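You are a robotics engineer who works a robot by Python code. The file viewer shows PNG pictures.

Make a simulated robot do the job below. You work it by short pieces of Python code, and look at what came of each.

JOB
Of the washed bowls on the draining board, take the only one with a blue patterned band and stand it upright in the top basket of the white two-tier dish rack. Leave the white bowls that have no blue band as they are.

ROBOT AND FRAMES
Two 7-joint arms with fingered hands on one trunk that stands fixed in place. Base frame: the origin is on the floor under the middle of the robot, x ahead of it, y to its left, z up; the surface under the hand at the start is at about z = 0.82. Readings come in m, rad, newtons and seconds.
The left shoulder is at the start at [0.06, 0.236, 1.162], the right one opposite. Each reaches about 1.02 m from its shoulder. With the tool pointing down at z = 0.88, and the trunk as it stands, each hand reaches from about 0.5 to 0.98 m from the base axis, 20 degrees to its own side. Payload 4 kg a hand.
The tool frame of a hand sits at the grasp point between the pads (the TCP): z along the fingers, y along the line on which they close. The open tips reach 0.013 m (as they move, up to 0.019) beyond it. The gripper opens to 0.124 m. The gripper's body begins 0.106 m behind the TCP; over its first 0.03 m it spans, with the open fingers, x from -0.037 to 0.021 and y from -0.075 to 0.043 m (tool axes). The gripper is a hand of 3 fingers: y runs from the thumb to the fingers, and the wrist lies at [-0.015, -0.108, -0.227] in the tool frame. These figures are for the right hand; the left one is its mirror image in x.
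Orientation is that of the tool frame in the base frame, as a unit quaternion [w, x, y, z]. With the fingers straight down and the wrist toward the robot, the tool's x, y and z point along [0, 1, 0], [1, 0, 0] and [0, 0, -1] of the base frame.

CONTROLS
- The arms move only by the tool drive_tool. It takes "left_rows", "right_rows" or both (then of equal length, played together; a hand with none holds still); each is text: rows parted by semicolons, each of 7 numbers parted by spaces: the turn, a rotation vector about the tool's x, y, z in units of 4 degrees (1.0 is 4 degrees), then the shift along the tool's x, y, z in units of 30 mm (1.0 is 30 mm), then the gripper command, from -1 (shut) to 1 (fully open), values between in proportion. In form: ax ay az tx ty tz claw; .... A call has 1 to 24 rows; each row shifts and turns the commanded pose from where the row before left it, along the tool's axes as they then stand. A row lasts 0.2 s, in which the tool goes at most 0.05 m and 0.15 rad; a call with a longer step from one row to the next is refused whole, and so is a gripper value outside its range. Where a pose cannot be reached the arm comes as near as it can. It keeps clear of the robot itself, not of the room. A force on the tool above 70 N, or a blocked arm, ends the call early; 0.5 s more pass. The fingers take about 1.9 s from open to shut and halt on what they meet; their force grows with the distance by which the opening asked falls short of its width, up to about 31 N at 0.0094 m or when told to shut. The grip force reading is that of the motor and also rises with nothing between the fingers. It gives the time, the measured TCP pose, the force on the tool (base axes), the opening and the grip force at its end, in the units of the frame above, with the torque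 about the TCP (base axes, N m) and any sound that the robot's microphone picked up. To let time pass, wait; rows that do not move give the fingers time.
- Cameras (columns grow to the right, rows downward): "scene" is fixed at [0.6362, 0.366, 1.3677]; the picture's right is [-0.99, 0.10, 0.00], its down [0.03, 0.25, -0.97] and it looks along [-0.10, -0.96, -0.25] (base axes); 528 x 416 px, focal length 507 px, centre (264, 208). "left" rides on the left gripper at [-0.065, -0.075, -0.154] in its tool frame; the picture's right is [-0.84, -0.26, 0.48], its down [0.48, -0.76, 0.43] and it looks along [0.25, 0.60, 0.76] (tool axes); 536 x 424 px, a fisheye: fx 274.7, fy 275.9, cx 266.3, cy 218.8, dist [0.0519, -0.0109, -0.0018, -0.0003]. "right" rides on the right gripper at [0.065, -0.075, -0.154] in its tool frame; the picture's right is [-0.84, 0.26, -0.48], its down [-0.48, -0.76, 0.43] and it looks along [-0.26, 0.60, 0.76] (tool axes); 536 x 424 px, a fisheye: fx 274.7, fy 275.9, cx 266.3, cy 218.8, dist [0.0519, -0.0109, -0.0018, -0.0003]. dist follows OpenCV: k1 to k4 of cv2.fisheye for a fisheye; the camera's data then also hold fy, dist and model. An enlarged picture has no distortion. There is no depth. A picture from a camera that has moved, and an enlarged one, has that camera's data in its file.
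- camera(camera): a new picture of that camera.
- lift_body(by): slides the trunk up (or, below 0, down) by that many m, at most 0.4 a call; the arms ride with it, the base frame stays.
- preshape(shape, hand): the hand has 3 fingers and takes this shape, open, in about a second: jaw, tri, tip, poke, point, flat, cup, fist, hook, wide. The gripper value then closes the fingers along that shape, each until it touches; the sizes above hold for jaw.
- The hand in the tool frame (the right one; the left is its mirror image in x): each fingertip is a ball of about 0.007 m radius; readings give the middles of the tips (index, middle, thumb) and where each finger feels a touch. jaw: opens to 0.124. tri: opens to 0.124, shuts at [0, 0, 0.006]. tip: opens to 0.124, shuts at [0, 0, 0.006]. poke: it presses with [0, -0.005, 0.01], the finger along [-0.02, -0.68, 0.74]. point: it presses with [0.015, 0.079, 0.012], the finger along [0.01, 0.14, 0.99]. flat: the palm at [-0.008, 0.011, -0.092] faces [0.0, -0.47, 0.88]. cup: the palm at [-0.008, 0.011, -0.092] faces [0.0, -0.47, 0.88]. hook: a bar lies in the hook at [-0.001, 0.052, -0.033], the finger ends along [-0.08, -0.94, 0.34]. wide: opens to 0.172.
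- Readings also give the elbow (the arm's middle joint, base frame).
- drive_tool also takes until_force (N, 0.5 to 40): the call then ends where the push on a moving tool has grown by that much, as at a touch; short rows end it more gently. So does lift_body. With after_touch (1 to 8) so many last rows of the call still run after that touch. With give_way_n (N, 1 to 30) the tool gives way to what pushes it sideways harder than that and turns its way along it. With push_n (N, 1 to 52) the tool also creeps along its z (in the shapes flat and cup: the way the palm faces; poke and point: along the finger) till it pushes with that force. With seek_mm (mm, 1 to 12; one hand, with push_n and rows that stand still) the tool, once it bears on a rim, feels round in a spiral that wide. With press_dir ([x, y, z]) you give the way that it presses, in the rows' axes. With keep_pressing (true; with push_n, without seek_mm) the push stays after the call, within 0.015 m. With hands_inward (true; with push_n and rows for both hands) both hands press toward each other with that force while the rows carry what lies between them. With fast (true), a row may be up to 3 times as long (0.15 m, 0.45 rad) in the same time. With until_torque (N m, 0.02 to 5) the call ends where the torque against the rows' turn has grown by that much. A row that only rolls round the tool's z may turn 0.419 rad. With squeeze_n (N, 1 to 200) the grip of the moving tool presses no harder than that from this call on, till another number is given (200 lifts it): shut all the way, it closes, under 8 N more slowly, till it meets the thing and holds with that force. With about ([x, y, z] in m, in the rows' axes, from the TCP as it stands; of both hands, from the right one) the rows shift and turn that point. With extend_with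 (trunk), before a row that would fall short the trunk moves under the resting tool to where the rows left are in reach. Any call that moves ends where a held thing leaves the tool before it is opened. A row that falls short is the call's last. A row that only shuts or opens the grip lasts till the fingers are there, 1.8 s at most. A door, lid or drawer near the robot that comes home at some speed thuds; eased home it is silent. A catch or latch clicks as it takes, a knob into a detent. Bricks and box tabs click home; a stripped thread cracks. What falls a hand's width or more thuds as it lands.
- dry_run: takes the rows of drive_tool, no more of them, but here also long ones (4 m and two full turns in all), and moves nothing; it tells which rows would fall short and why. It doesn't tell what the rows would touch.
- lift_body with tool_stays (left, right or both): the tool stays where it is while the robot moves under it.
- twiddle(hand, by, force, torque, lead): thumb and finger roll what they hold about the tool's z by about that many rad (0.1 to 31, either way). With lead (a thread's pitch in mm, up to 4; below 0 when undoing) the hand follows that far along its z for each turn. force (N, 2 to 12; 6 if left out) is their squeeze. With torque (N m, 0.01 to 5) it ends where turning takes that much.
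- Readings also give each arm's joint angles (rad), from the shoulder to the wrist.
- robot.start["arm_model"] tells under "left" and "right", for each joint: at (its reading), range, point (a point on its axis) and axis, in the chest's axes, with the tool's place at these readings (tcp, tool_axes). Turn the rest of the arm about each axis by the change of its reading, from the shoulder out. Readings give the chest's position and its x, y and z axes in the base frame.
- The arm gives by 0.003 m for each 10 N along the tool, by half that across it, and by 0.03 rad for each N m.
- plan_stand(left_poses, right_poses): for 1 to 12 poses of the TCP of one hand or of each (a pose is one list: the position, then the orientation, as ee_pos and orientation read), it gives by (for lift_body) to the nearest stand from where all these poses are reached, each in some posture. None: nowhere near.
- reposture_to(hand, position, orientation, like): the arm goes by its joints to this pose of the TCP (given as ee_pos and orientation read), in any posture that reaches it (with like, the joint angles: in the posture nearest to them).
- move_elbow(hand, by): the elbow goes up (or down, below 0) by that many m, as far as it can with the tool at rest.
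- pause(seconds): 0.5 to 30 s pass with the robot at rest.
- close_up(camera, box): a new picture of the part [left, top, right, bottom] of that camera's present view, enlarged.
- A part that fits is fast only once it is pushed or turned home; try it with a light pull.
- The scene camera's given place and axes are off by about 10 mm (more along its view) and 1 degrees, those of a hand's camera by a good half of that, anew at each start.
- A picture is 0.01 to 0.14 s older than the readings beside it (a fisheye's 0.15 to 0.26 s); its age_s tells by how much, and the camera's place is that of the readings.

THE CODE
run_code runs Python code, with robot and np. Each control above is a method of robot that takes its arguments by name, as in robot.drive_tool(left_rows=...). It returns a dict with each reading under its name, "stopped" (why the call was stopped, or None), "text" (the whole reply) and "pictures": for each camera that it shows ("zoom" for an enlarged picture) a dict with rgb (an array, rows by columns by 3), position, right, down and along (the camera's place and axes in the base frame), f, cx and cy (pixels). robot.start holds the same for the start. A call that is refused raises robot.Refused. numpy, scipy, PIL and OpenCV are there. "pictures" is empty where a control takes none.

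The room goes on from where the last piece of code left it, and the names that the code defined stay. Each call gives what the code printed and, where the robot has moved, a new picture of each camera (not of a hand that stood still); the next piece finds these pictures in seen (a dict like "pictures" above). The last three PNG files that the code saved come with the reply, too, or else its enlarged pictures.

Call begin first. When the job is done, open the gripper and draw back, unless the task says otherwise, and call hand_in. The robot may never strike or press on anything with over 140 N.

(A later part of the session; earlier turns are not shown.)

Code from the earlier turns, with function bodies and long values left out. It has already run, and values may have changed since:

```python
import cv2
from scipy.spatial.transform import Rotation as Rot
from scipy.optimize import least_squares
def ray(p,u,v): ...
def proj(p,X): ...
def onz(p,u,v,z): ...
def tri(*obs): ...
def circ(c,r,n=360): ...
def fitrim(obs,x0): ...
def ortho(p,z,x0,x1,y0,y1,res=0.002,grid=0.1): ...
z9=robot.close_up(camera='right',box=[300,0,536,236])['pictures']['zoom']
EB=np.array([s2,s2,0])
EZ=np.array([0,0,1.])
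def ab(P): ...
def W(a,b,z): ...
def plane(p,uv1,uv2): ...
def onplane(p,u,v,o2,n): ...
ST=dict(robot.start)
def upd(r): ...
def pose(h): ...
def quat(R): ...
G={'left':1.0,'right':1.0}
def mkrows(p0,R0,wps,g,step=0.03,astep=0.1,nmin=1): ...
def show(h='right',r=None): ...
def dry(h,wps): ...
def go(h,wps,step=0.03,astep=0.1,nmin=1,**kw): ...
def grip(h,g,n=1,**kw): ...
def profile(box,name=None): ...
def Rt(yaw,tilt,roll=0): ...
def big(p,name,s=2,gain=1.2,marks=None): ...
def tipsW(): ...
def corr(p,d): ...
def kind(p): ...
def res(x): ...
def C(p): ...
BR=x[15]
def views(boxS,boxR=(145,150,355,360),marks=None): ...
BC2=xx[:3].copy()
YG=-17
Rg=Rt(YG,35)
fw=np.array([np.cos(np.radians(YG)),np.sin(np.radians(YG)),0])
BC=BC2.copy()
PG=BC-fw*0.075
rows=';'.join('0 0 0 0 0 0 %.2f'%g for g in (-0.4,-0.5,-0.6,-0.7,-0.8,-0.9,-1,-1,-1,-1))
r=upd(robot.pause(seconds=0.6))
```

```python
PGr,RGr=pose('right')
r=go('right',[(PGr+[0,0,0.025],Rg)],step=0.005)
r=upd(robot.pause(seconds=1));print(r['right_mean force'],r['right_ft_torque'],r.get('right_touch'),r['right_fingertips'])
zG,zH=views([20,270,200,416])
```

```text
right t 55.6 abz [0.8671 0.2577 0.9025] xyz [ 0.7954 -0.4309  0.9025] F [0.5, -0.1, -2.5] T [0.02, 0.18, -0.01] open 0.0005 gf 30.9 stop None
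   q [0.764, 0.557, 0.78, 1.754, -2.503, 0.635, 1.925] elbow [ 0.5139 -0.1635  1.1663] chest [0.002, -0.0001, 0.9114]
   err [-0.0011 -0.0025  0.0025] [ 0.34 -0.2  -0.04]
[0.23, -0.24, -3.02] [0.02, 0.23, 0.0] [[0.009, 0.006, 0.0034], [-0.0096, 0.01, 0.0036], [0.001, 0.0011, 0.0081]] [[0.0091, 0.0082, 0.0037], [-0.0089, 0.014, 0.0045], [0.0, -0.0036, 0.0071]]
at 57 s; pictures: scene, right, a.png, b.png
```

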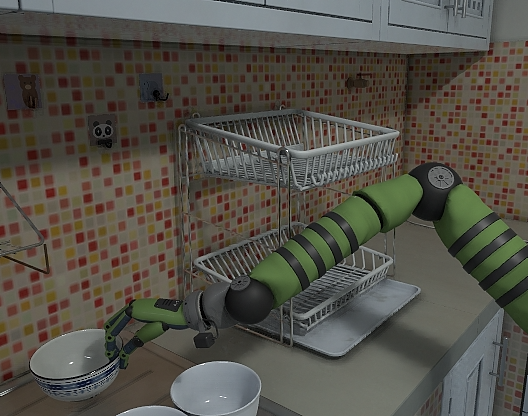

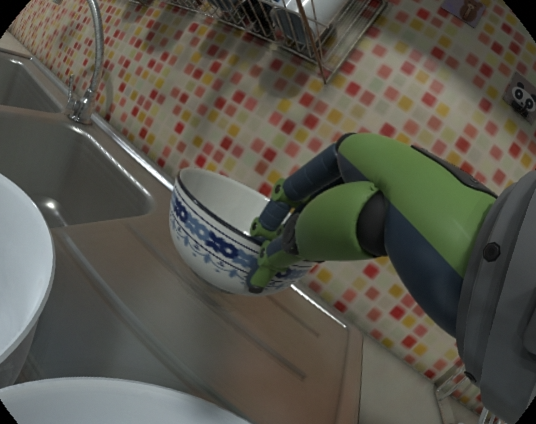

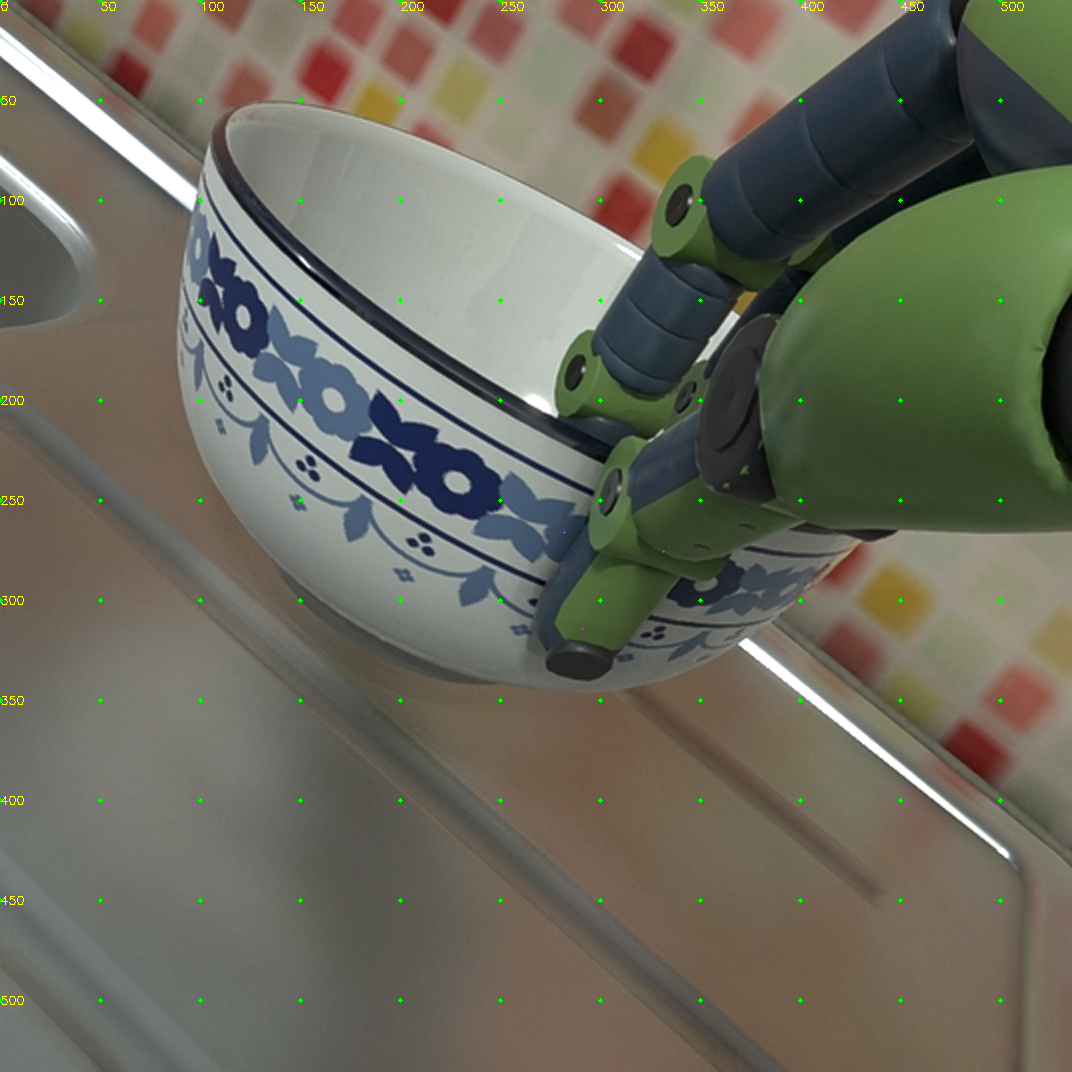

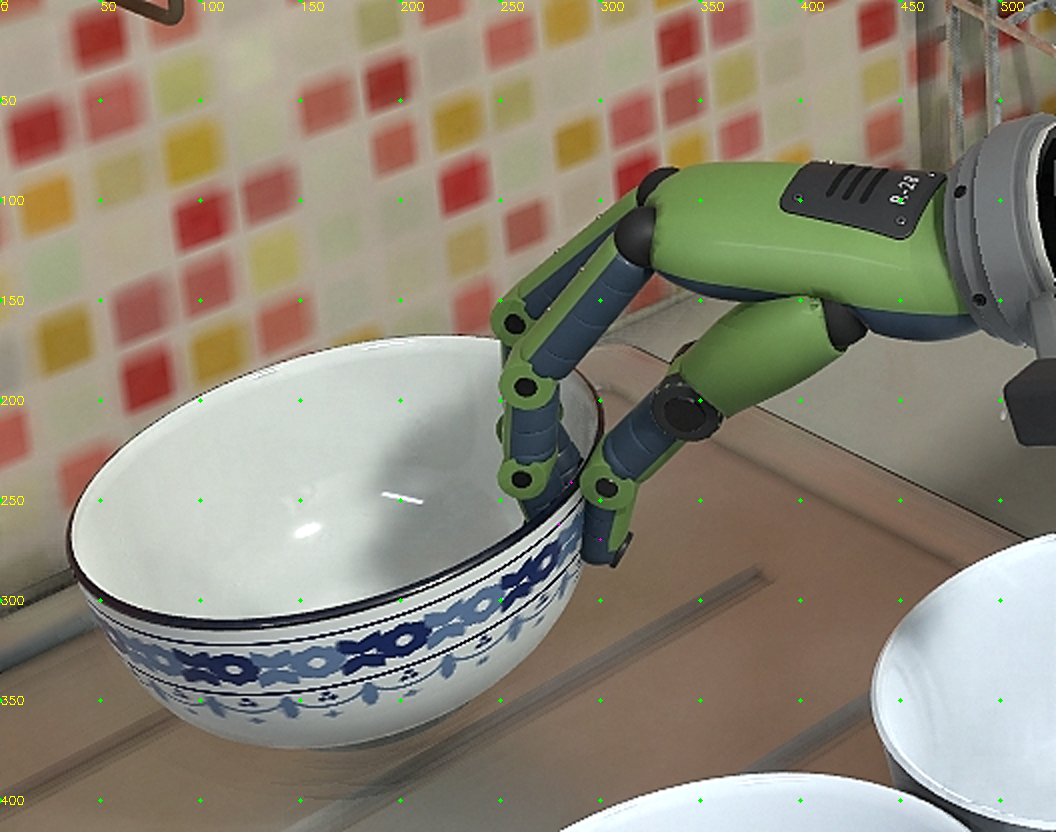

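```python
def circn(c,r,tx,ty,n=720):
    return np.array(c)+Rot.from_rotvec([tx,ty,0]).apply(circ([0,0,0],r,n))
def fitpose(obs,c0,r=0.0757):
    def f(x):
        out=[]
        for p,b in obs:
            uv=proj(p,circn(x[:3],r,x[3],x[4]));dist=np.linalg.norm(x[:3]-p['position'])
            for w in b:
                i=np.linalg.norm(uv-w,axis=1).argmin();t=uv[(i+1)%720]-uv[i-1];t/=np.linalg.norm(t)
                out.append(((w[0]-uv[i,0])*t[1]-(w[1]-uv[i,1])*t[0])/p['f']*dist)
        return out
    s=least_squares(f,np.r_[c0,0,0],x_scale=[.01,.01,.01,.1,.1]);n=Rot.from_rotvec([s.x[3],s.x[4],0]).apply([0,0,1])
    print('rim centre',ab(s.x[:3]),'normal',ab(n),'tilt',np.degrees(np.arccos(n[2])).round(1),'res',np.abs(s.fun).max().round(4));return s.x[:3],n
g=[(106,72),(113,56),(135,50),(200,66),(260,92),(320,127),(369,158),(300,227),(250,202),(200,170),(150,130),(118,98)]
h=[(33,270),(45,238),(85,205),(140,180),(200,168),(250,168),(301,200),(299,225),(250,272),(200,297),(115,314),(65,307),(40,289)]
c,n=fitpose([(C(zG),g),(C(zH),h)],BC+[0,0,0.02])
p,R=pose('right');cT=R.inv().apply(c-p);nT=R.inv().apply(n);print(cT,nT)
def flow(a,b,mask=None):
    A=cv2.cvtColor(a['rgb'].astype(np.uint8),cv2.COLOR_RGB2GRAY);B=cv2.cvtColor(b['rgb'].astype(np.uint8),cv2.COLOR_RGB2GRAY)
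    P=np.float32([[122,157],[168,200],[228,240],[153,233],[210,272],[113,194]]).reshape(-1,1,2)
    Q,st,er=cv2.calcOpticalFlowPyrLK(A,B,P,None,winSize=(31,31),maxLevel=3);return np.round((Q-P).reshape(-1,2),1).tolist()
zRef=zG
def slip():
    z=robot.close_up(camera='right',box=[145,150,355,360])['pictures']['zoom'];print('slip px',flow(zRef,z));return z
upd(robot.pause(seconds=4));z=slip()
```

```text
rim centre [0.9249 0.3059 0.9203] normal [0.0069 0.0645 0.9979] tilt 3.7 res 0.0011
[0.01566576 0.07030718 0.0280291 ] [ 0.05486445  0.60741992 -0.79248403]
slip px [[7.800000190734863, -9.5], [2.299999952316284, -9.699999809265137], [-1.7999999523162842, -7.400000095367432], [1.7000000476837158, -9.699999809265137], [-2.200000047683716, -7.300000190734863], [6.5, -9.600000381469727]]
at 61 s; pictures: scene, 087_zoom.png
```

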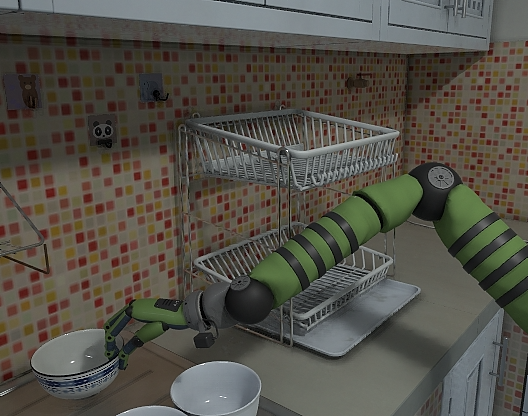

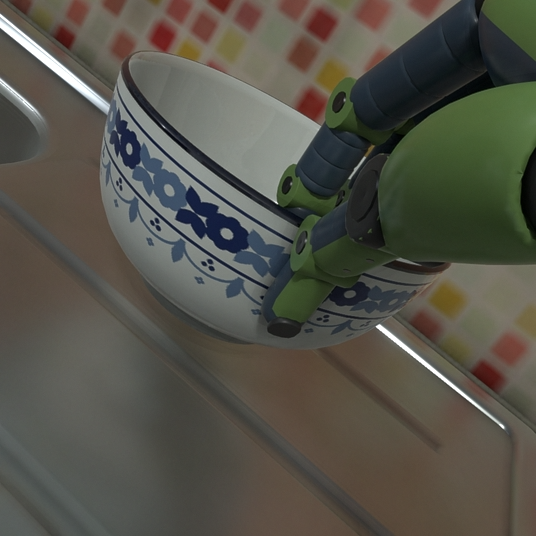

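```python
for i in range(4):
    r=upd(robot.pause(seconds=3));print(r['time'],r['right_mean force'],r['right_opening'],r['right_gripper_force'],r.get('right_touch'),r['right_fingertips']);z=slip()
zG,zH=views([20,270,200,416])
```

```text
63.6 [-0.1, -0.03, -2.97] 0.0 31.0 [[0.0104, 0.0058, 0.0032], [-0.009, 0.0096, 0.0031], [0.0021, 0.0007, 0.0083]] [[0.01, 0.0099, 0.004], [-0.0087, 0.0128, 0.0035], [0.0018, -0.0037, 0.0057]]
slip px [[7.800000190734863, -9.600000381469727], [2.299999952316284, -9.800000190734863], [-1.7999999523162842, -7.5], [1.7000000476837158, -9.699999809265137], [-2.200000047683716, -7.400000095367432], [6.5, -9.699999809265137]]
66.6 [0.15, -0.06, -3.08] 0.0017 31.1 [[0.0082, 0.0082, 0.0041], [-0.0102, 0.008, 0.0022], [0.0007, 0.0007, 0.0085]] [[0.0076, 0.0103, 0.0054], [-0.0107, 0.0119, 0.0038], [0.0006, -0.0034, 0.0068]]
slip px [[8.100000381469727, 22.700000762939453], [18.600000381469727, -20.100000381469727], [4.800000190734863, -15.899999618530273], [18.100000381469727, -20.5], [4.900000095367432, -16.100000381469727], [33.29999923706055, -18.200000762939453]]
69.6 [-0.02, 0.02, -3.0] 0.0021 31.4 [[0.0065, 0.0066, 0.0041], [-0.01, 0.0082, 0.0018], [-0.0003, 0.001, 0.0084]] [[0.0059, 0.0106, 0.005], [-0.0107, 0.0119, 0.0038], [-0.0011, -0.0025, 0.007]]
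slip px [[18.5, 0.5], [14.0, -13.0], [3.799999952316284, -10.5], [15.0, -13.100000381469727], [5.300000190734863, -10.300000190734863], [26.899999618530273, -10.699999809265137]]
72.6 [0.11, 0.0, -3.01] 0.0014 30.7 [[0.0064, 0.0072, 0.0029], [-0.0098, 0.0097, 0.0037], [0.0001, 0.0009, 0.008]] [[0.0056, 0.0105, 0.0059], [-0.0091, 0.0124, 0.0054], [-0.0011, -0.0025, 0.007]]
slip px [[16.700000762939453, -5.5], [8.5, -7.800000190734863], [2.5, -6.699999809265137], [9.300000190734863, -7.599999904632568], [3.5999999046325684, -6.199999809265137], [16.299999237060547, -6.0]]
at 73 s; pictures: scene, a.png, b.png
```

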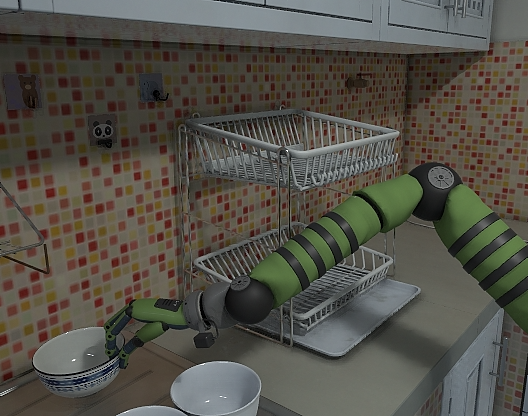

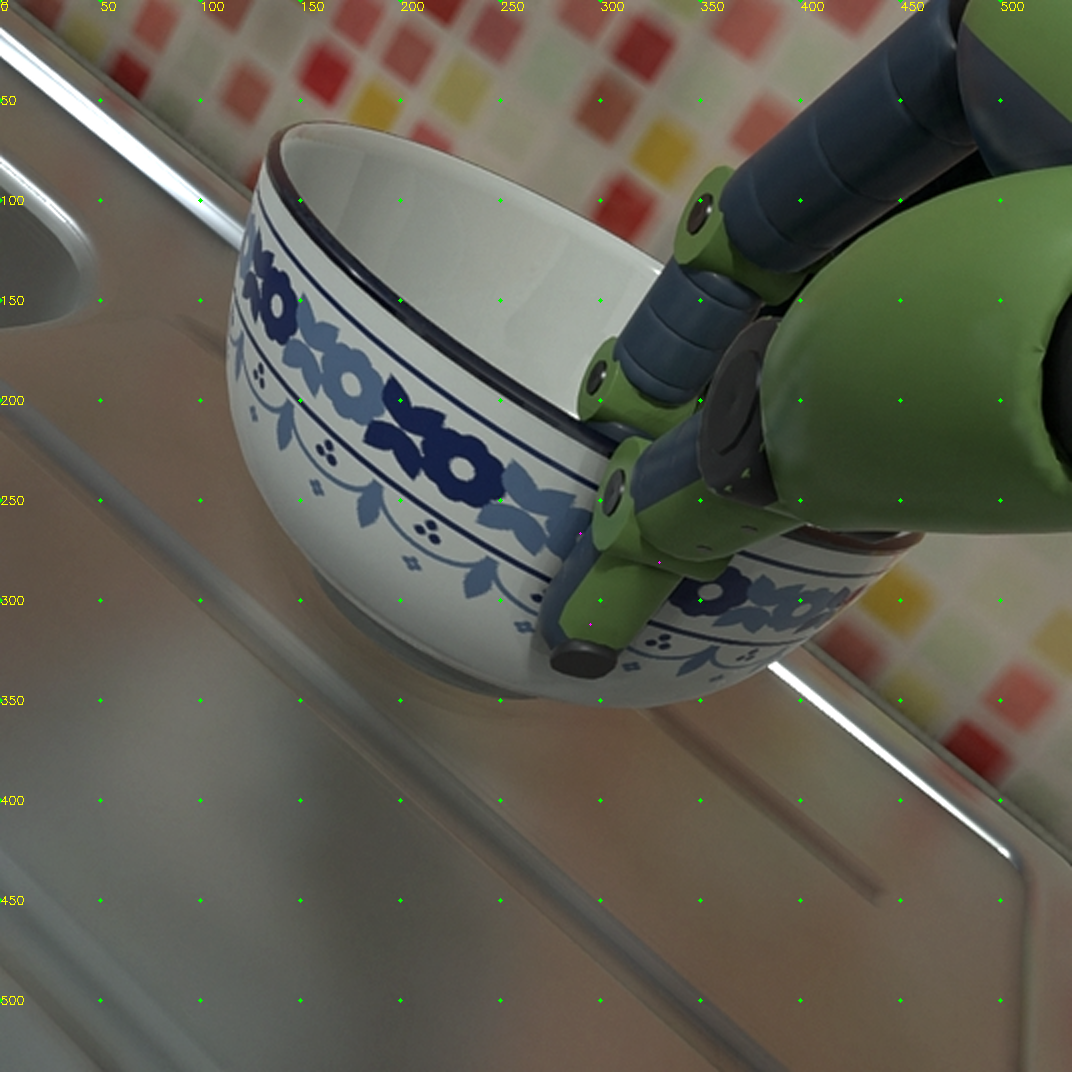

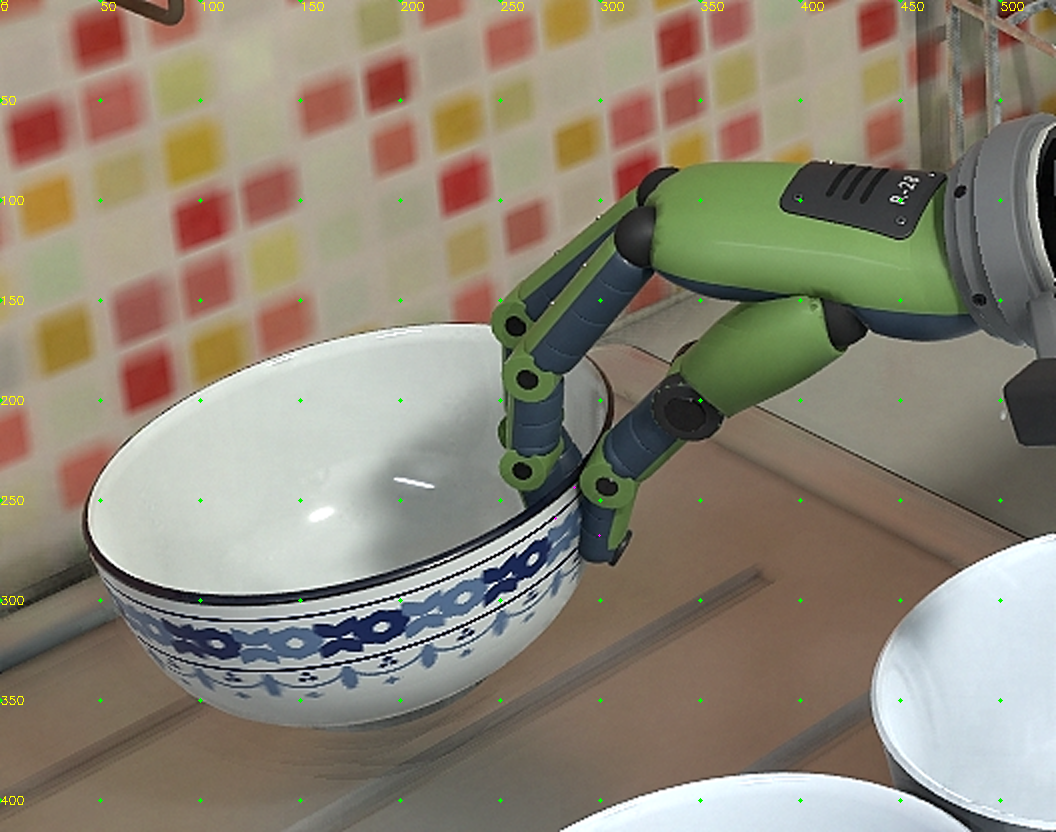

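```python
Rb=Rt(-50,36)
w1_=[(W(0.85,0.22,0.96),Rg),(W(0.80,0.15,1.03),Rt(-22,35))]
w2_=[(W(0.60,0.05,1.17),Rt(-35,35)),(W(0.56,-0.05,1.30),Rt(-45,35))]
w3_=[(W(0.60,-0.26,1.31),Rb)]
w4_=[(W(0.78,-0.27,1.30),Rb),(W(0.84,-0.28,1.26),Rb),(W(0.84,-0.28,1.20),Rb)]
dry('right',w1_+w2_+w3_+w4_)
r=go('right',w1_,step=0.012,astep=0.04)
print(r.get('right_touch'));z=slip()
```

```text
18 every row is in reach
right fingertips at the last pose, as now bent (base frame): [[0.409, -0.797, 1.201], [0.399, -0.809, 1.203], [0.398, -0.795, 1.191]]
right t 76.3 abz [0.8016 0.1502 1.0301] xyz [ 0.673  -0.4606  1.0301] F [0.0, 0.5, -3.1] T [0.06, 0.22, -0.02] open 0.002 gf 30.8 stop None
   q [0.92, 0.049, 0.787, 1.955, -2.203, 0.417, 1.934] elbow [ 0.357  -0.1965  1.2758] chest [0.0015, 0.0001, 0.9114]
   err [0.0016 0.0002 0.0001] [0.17 0.28 0.04]
[[0.0084, 0.0055, 0.0026], [-0.0104, 0.0085, 0.0028], [0.0002, 0.0015, 0.009]]
slip px [[8.0, -3.299999952316284], [3.299999952316284, -3.799999952316284], [0.10000000149011612, -2.700000047683716], [4.099999904632568, -4.099999904632568], [1.0, -2.9000000953674316], [8.0, -3.700000047683716]]
at 76 s; pictures: scene, right, 102_zoom.png
```

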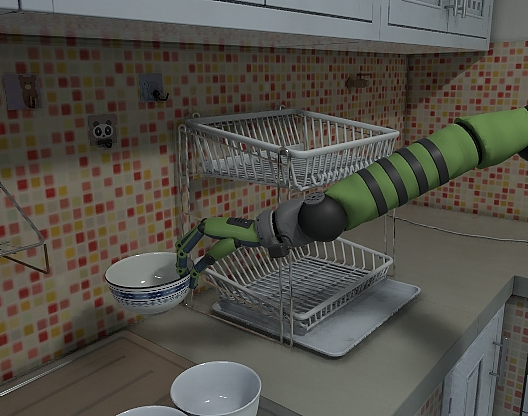

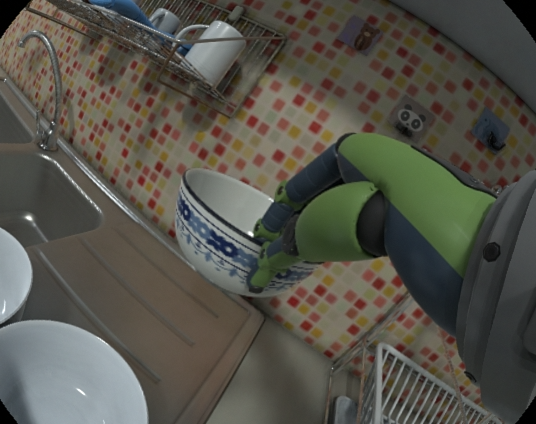

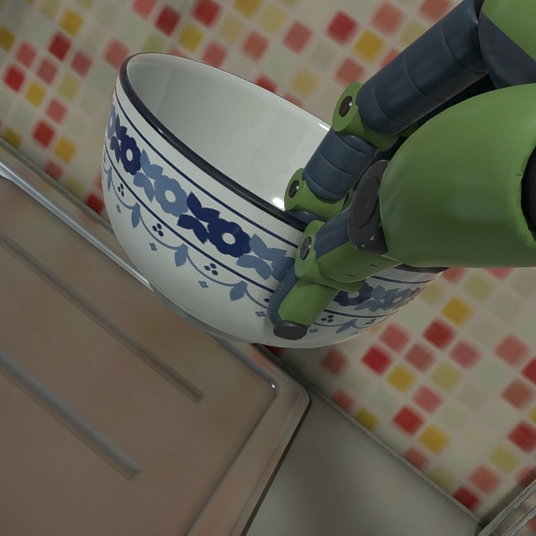

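```python
r=go('right',w2_,step=0.019,astep=0.04)
print(r.get('right_touch'));z=slip()
if not r['stopped']:
    r=go('right',w3_,step=0.015,astep=0.04)
    print(r.get('right_touch'));z=slip()
zG,zH=views([280,0,528,200])
```

```text
right t 82.0 abz [ 0.56   -0.0532  1.2988] xyz [ 0.3584 -0.4336  1.2988] F [-0.4, -0.2, -3.8] T [0.15, 0.15, -0.01] open 0.0005 gf 30.6 stop None
   q [0.45, -0.696, 0.424, 1.829, -0.874, 0.915, 0.777] elbow [ 0.0721 -0.2708  1.2591] chest [0.001, 0.0002, 0.9122]
   err [ 0.     -0.0032 -0.0012] [-0.1  -0.17  0.45]
[[0.0085, 0.007, 0.0035], [-0.0096, 0.0089, 0.0027], [0.0018, 0.0016, 0.0082]]
slip px [[13.300000190734863, -10.0], [4.900000095367432, -11.5], [-1.2999999523162842, -9.399999618530273], [5.199999809265137, -11.300000190734863], [-0.800000011920929, -9.0], [12.300000190734863, -10.399999618530273]]
right t 85.4 abz [ 0.6031 -0.2572  1.3072] xyz [ 0.2446 -0.6083  1.3072] F [0.7, 0.6, -2.9] T [0.17, 0.16, -0.05] open 0.0005 gf 31.1 stop None
   q [0.269, -0.764, -0.037, 1.728, -0.881, 0.843, 0.452] elbow [ 0.075  -0.3274  1.229 ] chest [0.0008, -0.0002, 0.9122]
   err [ 0.0031  0.0028 -0.0028] [-0.15 -0.37 -0.32]
[[0.0079, 0.007, 0.0027], [-0.0083, 0.0092, 0.0037], [0.0015, 0.0009, 0.0078]]
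slip px [[12.5, -7.900000095367432], [4.400000095367432, -9.800000190734863], [-1.7000000476837158, -8.600000381469727], [5.199999809265137, -9.5], [-0.6000000238418579, -7.900000095367432], [-61.0, -16.399999618530273]]
at 85 s; pictures: scene, right, a.png, b.png
```

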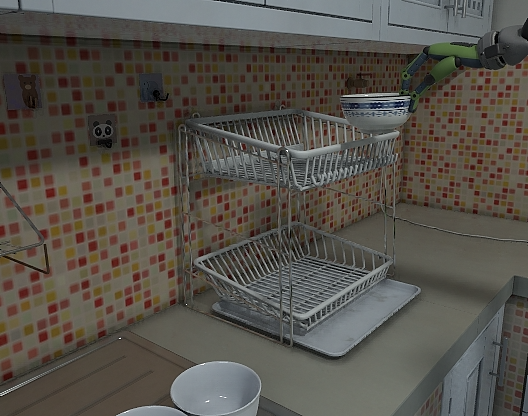

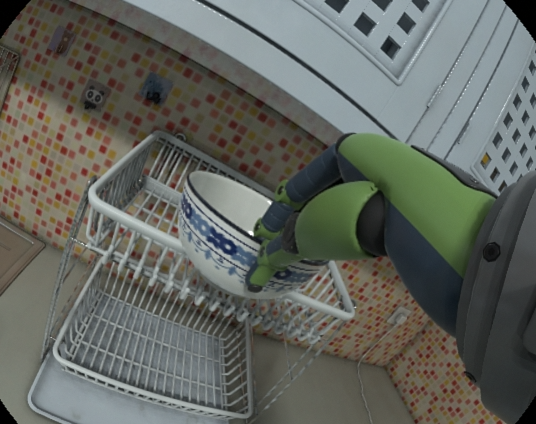

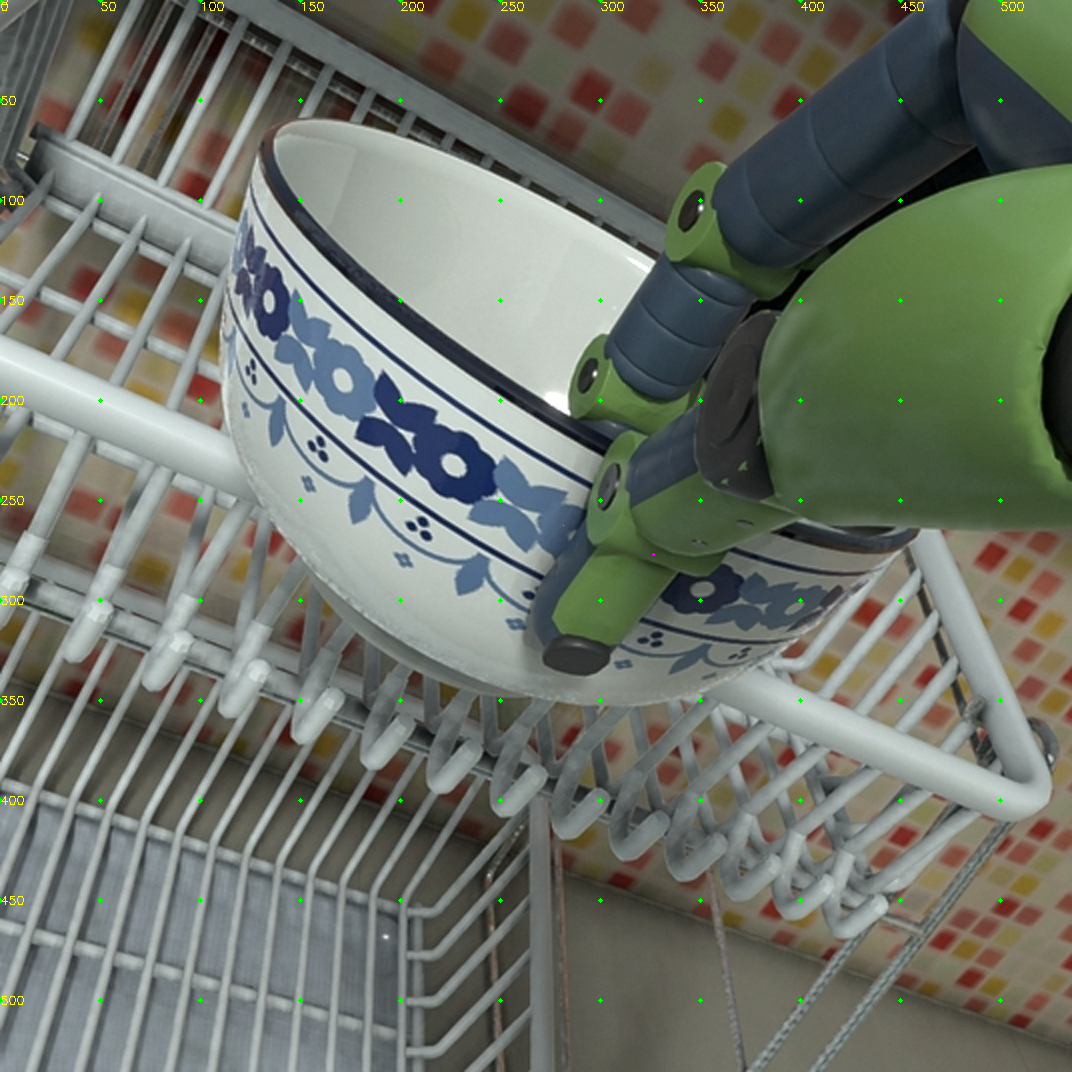

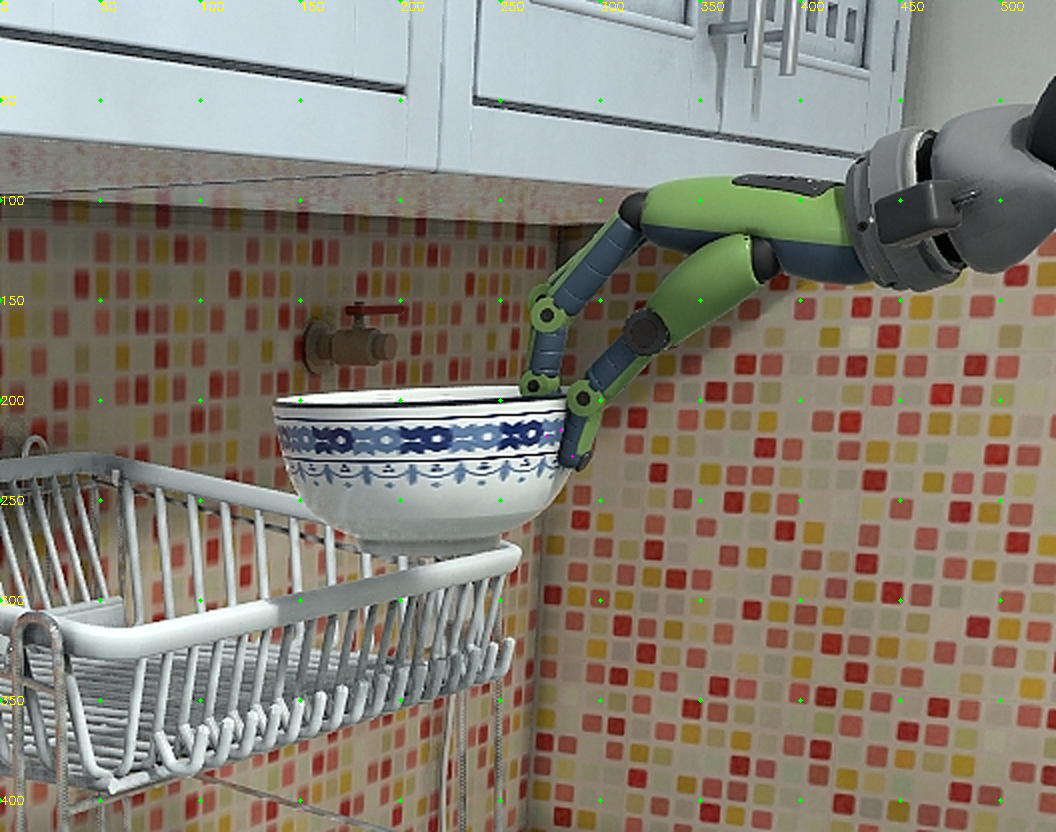

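```python
q=C(zH);b0=W(0,-0.26,0)
for nm,uv in dict(foot_l=(180,273),foot_r=(250,274),rim_far=(137,203),knuckle=(316,96),back=(345,89),plate=(375,87),flange_top=(460,64),flange_bot=(465,146),thumb_tip=(288,235),thumb_mcp=(332,175),thumb_base=(385,143),palm=(425,141),sphere=(528,38)).items():
    P=onplane(q,*uv,b0,EB);print(nm,ab(P),ab(P-pose('right')[0]))
print('cam',ab(onplane(q,460,120,W(0,-0.18,0),EB)))
# front rim top line: intersect scene and hand camera planes
o,n=plane(C(zG),(0,170),(500,375))
for uv in [(75,313),(150,296),(200,284),(245,273)]:print('front rim top',ab(onplane(q,*uv,o,n)))
o,n=plane(C(z9),(0,157),(245,475))
for uv in [(0,67),(220,86),(340,96)]:print('cabinet edge',ab(onplane(q,*uv,o,n)))
g=[(129,80),(138,65),(160,59),(225,77),(280,103),(325,130),(285,209),(250,190),(200,157),(150,112),(457,265),(435,274),(400,270)]
h=[(137,203),(170,197),(220,194),(255,193),(282,197),(250,200),(200,203),(160,204)]
p,R=pose('right')
c,n=fitpose([(C(zG),g),(C(zH),h)],p+R.apply(cT));cT=R.inv().apply(c-p);nT=R.inv().apply(n);print(cT,nT,ab(c-p))
```

```text
foot_l [ 0.7147 -0.26    1.2518] [ 0.1116 -0.0028 -0.0554]
foot_r [ 0.6391 -0.26    1.2551] [ 0.036  -0.0028 -0.0521]
rim_far [ 0.7669 -0.26    1.3201] [ 0.1638 -0.0028  0.0129]
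knuckle [ 0.5849 -0.26    1.4165] [-0.0182 -0.0028  0.1093]
back [ 0.559  -0.26    1.4212] [-0.0441 -0.0028  0.114 ]
plate [ 0.5328 -0.26    1.4216] [-0.0703 -0.0028  0.1144]
flange_top [ 0.4647 -0.26    1.4362] [-0.1384 -0.0028  0.129 ]
flange_bot [ 0.4545 -0.26    1.3712] [-0.1486 -0.0028  0.064 ]
thumb_tip [ 0.6032 -0.26    1.2934] [ 0.0001 -0.0028 -0.0138]
thumb_mcp [ 0.5653 -0.26    1.3479] [-0.0378 -0.0028  0.0407]
thumb_base [ 0.5204 -0.26    1.3748] [-0.0827 -0.0028  0.0676]
palm [ 0.4869 -0.26    1.3758] [-0.1161 -0.0028  0.0686]
sphere [ 0.4156 -0.26    1.4525] [-0.1875 -0.0028  0.1453]
cam [ 0.438  -0.18    1.3898]
front rim top [ 0.7445 -0.1168  1.2256]
front rim top [ 0.7558 -0.2726  1.2244]
front rim top [ 0.762 -0.394  1.225]
front rim top [ 0.7674 -0.5204  1.2261]
cabinet edge [ 0.7933 -0.0683  1.443 ]
cabinet edge [ 0.7978 -0.4923  1.4455]
cabinet edge [ 0.8001 -0.8715  1.4479]
rim centre [ 0.6787 -0.2584  1.3263] normal [0.035  0.0297 0.9989] tilt 2.6 res 0.0019
[0.00553694 0.07231776 0.02869738] [ 0.04113283  0.61104064 -0.79052984] [ 0.0756 -0.0013  0.0191]
at 85 s; pictures: none, as the robot has not moved
```

```python
ax=np.cross(n,EZ);Rl_=Rot.from_rotvec(ax*0.8)*pose('right')[1]
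r=go('right',[(W(0.73,-0.275,1.308),Rl_),(W(0.785,-0.28,1.287),Rl_)],step=0.012,astep=0.03,until_force=4)
print(r.get('right_touch'))
zG,zH=views([200,20,448,216])
```

```text
right t 94.1 abz [ 0.7827 -0.2822  1.2881] xyz [ 0.3539 -0.753   1.2881] F [0.4, 0.4, -2.7] T [0.18, 0.16, 0.02] open 0.0005 gf 31.4 stop None
   q [0.141, -0.407, -0.37, 1.47, -0.813, 0.581, 0.377] elbow [ 0.2114 -0.3055  1.2687] chest [0.0005, -0.0019, 0.9118]
   err [-0.0023 -0.0022  0.0011] [-0.07  0.21 -0.01]
[[0.0073, 0.0075, 0.003], [-0.0107, 0.0091, 0.0021], [-0.0009, 0.0012, 0.008]]
at 94 s; pictures: scene, right, a.png, b.png
```

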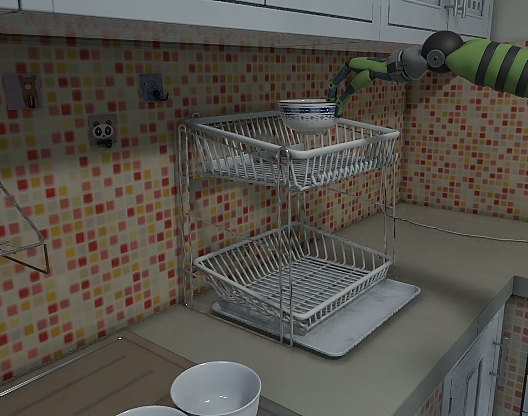

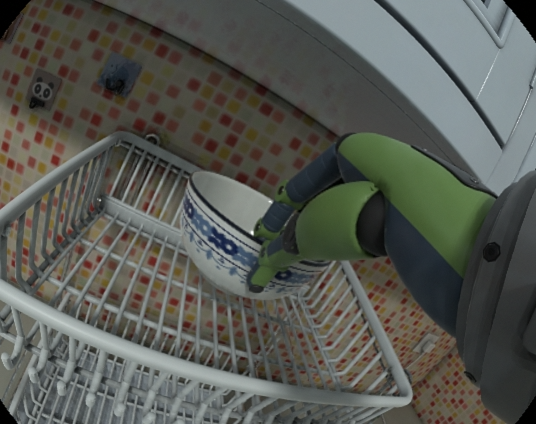

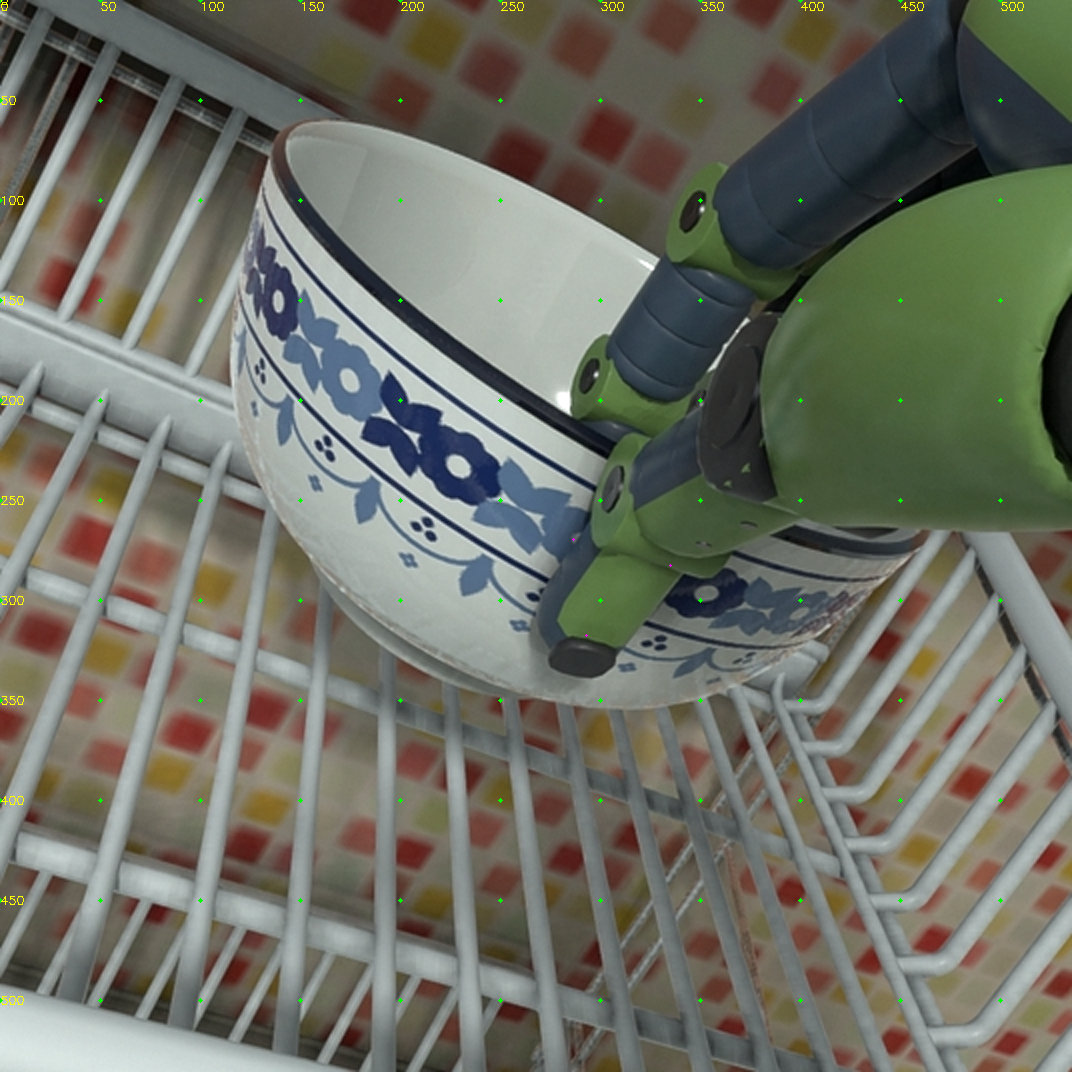

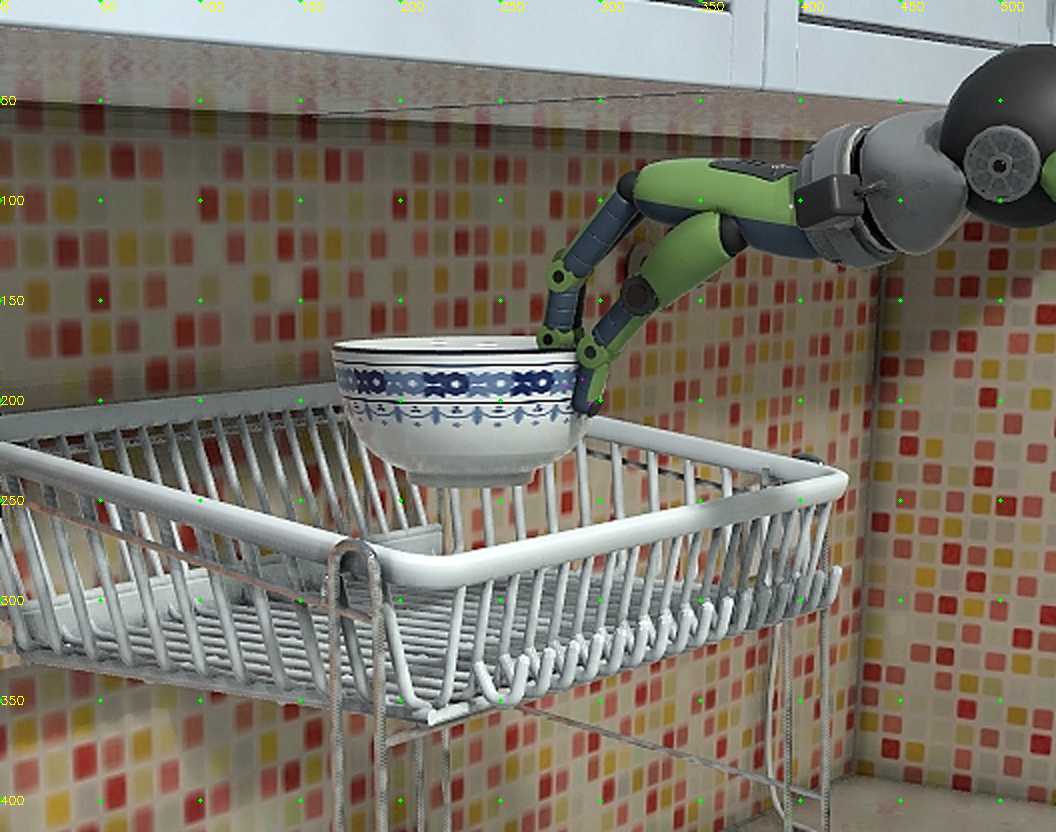

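```python
r=go('right',[(W(0.83,-0.28,1.262),Rl_),(W(0.832,-0.28,1.226),Rl_)],step=0.01,astep=0.03,until_force=3)
if not r['stopped']:
    r=go('right',[(W(0.832,-0.28,1.195),Rl_)],step=0.002,astep=0.03,until_force=2.5)
r=upd(robot.pause(seconds=0.6));print(r['right_mean force'],r['right_ft_torque'],r.get('right_touch'))
zG,zH=views([200,40,448,236])
```

```text
right t 98.1 abz [ 0.832  -0.2803  1.2289] xyz [ 0.3901 -0.7865  1.2289] F [-0.7, -0.8, -3.1] T [0.21, 0.16, -0.01] open 0.0035 gf 30.8 stop None
   q [0.127, -0.321, -0.497, 1.538, -0.834, 0.398, 0.445] elbow [ 0.2445 -0.2919  1.2719] chest [0.0007, -0.002, 0.9114]
   err [-0.     -0.0003  0.0029] [-0.2   0.18 -0.06]
STOPPED stopped in row 14 (right hand): the force on the tool changed by as much as was asked; the commanded pose now lies on the row's line, as far along as the tool got
right t 101.4 abz [ 0.832  -0.2794  1.2044] xyz [ 0.3907 -0.7859  1.2044] F [0.0, 1.5, -2.1] T [0.15, 0.12, 0.01] open 0.0035 gf 31.0 stop stopped in row 14 (right hand): the force on the tool changed by as much as was asked; the commanded pose now lies on the row's line, as far along as the tool got
   q [0.185, -0.323, -0.482, 1.606, -0.869, 0.33, 0.497] elbow [ 0.2323 -0.2877  1.2767] chest [0.0006, -0.0018, 0.9114]
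   err [-0.      0.0006  0.0094] [0.04 0.24 0.  ]
[0.19, 0.57, -2.49] [0.15, 0.11, 0.02] [[0.0053, 0.0068, 0.0043], [-0.0106, 0.0091, 0.0028], [-0.0005, 0.0022, 0.009]]
at 102 s; pictures: scene, right, a.png, b.png
```

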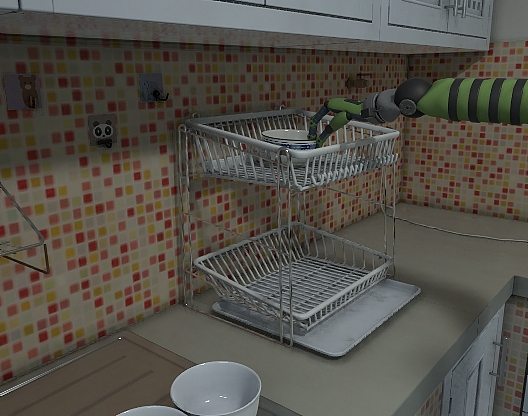

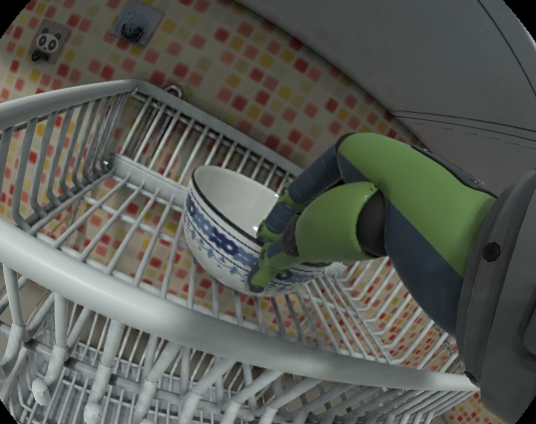

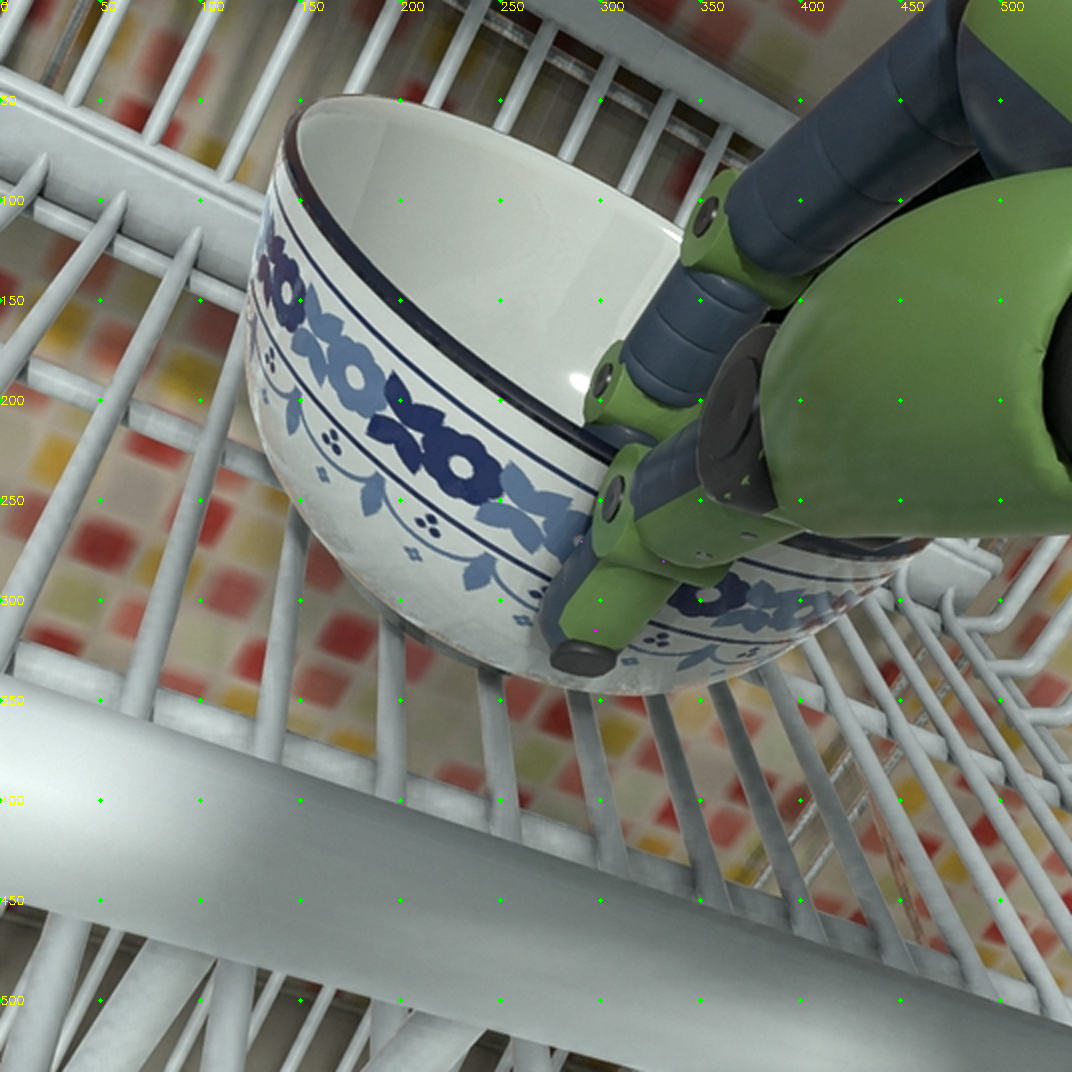

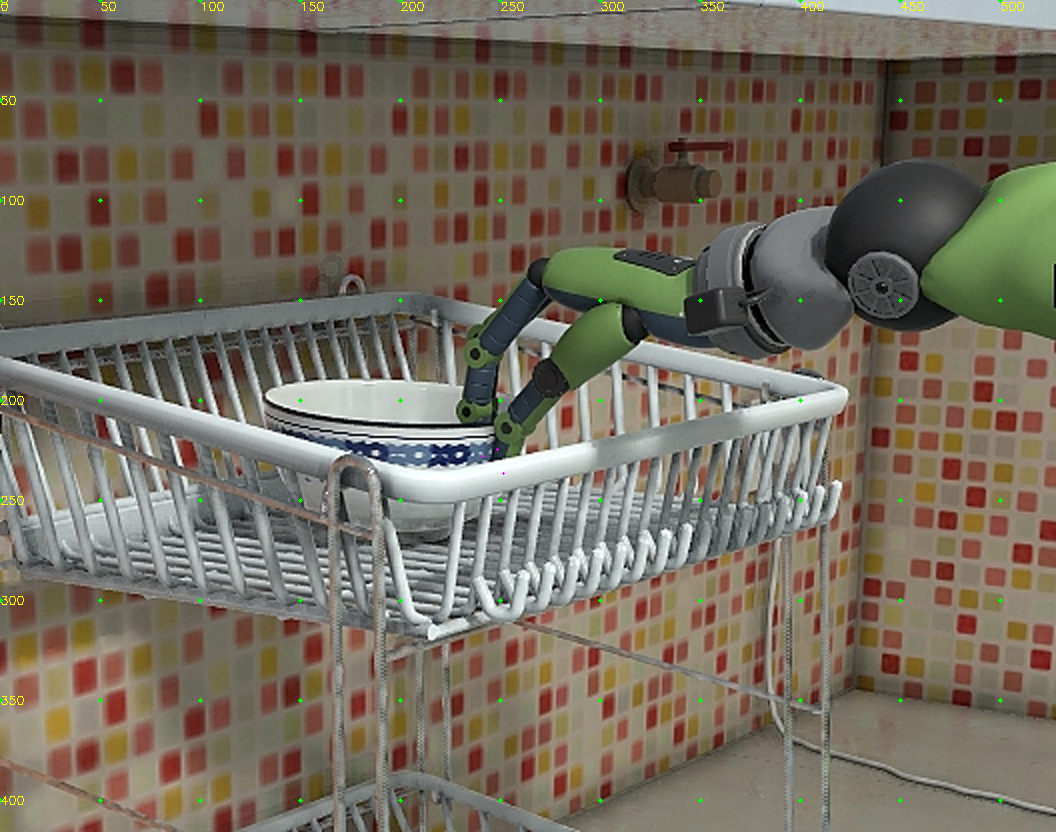

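```python
g=[(142,70),(152,53),(180,47),(240,62),(300,90),(340,117),(292,216),(250,190),(200,151),(160,108),(440,274),(400,272)]
h=[(132,199),(150,192),(180,190),(215,191),(232,195),(245,212),(220,213),(190,212),(150,207)]
p,R=pose('right')
c,n=fitpose([(C(zG),g),(C(zH),h)],p+R.apply(cT));print(ab(c-p))
```

```text
rim centre [ 0.9067 -0.2823  1.2312] normal [-0.07    0.0062  0.9975] tilt 4.0 res 0.0014
[ 0.0747 -0.0028  0.0268]
at 102 s; pictures: none, as the robot has not moved
```

```python
p,R=pose('right')
r=go('right',[(p+[0,0,0.0025],R)],step=0.001)
r=upd(robot.pause(seconds=0.6));print(r['right_mean force'],r['right_ft_torque'],r.get('right_touch'))
rows=';'.join('0 0 0 0 0 0 %.2f'%g for g in (-0.93,-0.93,-0.87,-0.87,-0.8,-0.8,-0.72,-0.64,-0.56,-0.48,-0.4,-0.4))
r=upd(robot.drive_tool(right_rows=rows));G['right']=-0.4;print(r['text'])
zG,zH=views([200,40,448,236])
```

```text
right t 103.7 abz [ 0.8311 -0.2795  1.2075] xyz [ 0.39   -0.7853  1.2075] F [0.0, 0.2, -2.8] T [0.2, 0.14, -0.03] open 0.0037 gf 31.1 stop None
   q [0.176, -0.325, -0.487, 1.597, -0.86, 0.34, 0.487] elbow [ 0.2353 -0.2873  1.2743] chest [0.0006, -0.002, 0.9114]
   err [-0.001   0.      0.0006] [0. 0. 0.]
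[-0.26, 0.19, -2.81] [0.21, 0.16, -0.02] [[0.0066, 0.0065, 0.0025], [-0.0103, 0.009, 0.0026], [-0.0012, 0.0017, 0.0088]]
time: 107.9
left_ee_pos: [0.3818, 0.1709, 1.122]
left_orientation: [-0.001, 0.707, 0.707, 0.0]
left_ft_force: [-0.1, 0.8, 0.1]
left_mean force: [-0.04, 0.05, 0.15]
left_ft_torque: [-0.03, 0.0, 0.02]
left_opening: 0.1236
left_gripper_force: 0.0
left_shape: jaw
left_fingertips: [[-0.0079, 0.0693, 0.0048], [0.0092, 0.0686, 0.0051], [-0.0006, -0.0692, 0.0019]]
left_joint angles: [-0.925, -0.314, -0.136, 1.977, -0.752, 1.274, 0.826]
left_elbow: [0.0137, 0.4363, 1.2515]
right_ee_pos: [0.3902, -0.785, 1.2081]
right_orientation: [0.296, 0.892, 0.317, 0.126]
right_ft_force: [-0.2, -0.1, -0.2]
right_mean force: [0.13, -0.02, -0.24]
right_ft_torque: [0.02, 0.0, 0.01]
right_opening: 0.0365
right_gripper_force: 0.0
right_shape: jaw
right_fingertips: [[0.0083, 0.0262, 0.004], [-0.0087, 0.0255, 0.005], [0.0, -0.0257, 0.0088]]
right_joint angles: [0.182, -0.325, -0.483, 1.602, -0.864, 0.33, 0.497]
right_elbow: [-0.0371, -0.3707, 1.2757]
right joints allow a turn about the tool's z of: [2.443, -1.92]
trunk travel left (down, up): [-0.275, 0.315]
chest position: [0.0006, -0.0018, 0.9114]
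chest axes: [[1.0, 0.0, -0.0003], [0.0, 1.0, 0.0005], [0.0003, -0.0005, 1.0]]
at 108 s; pictures: scene, right, a.png, b.png
```

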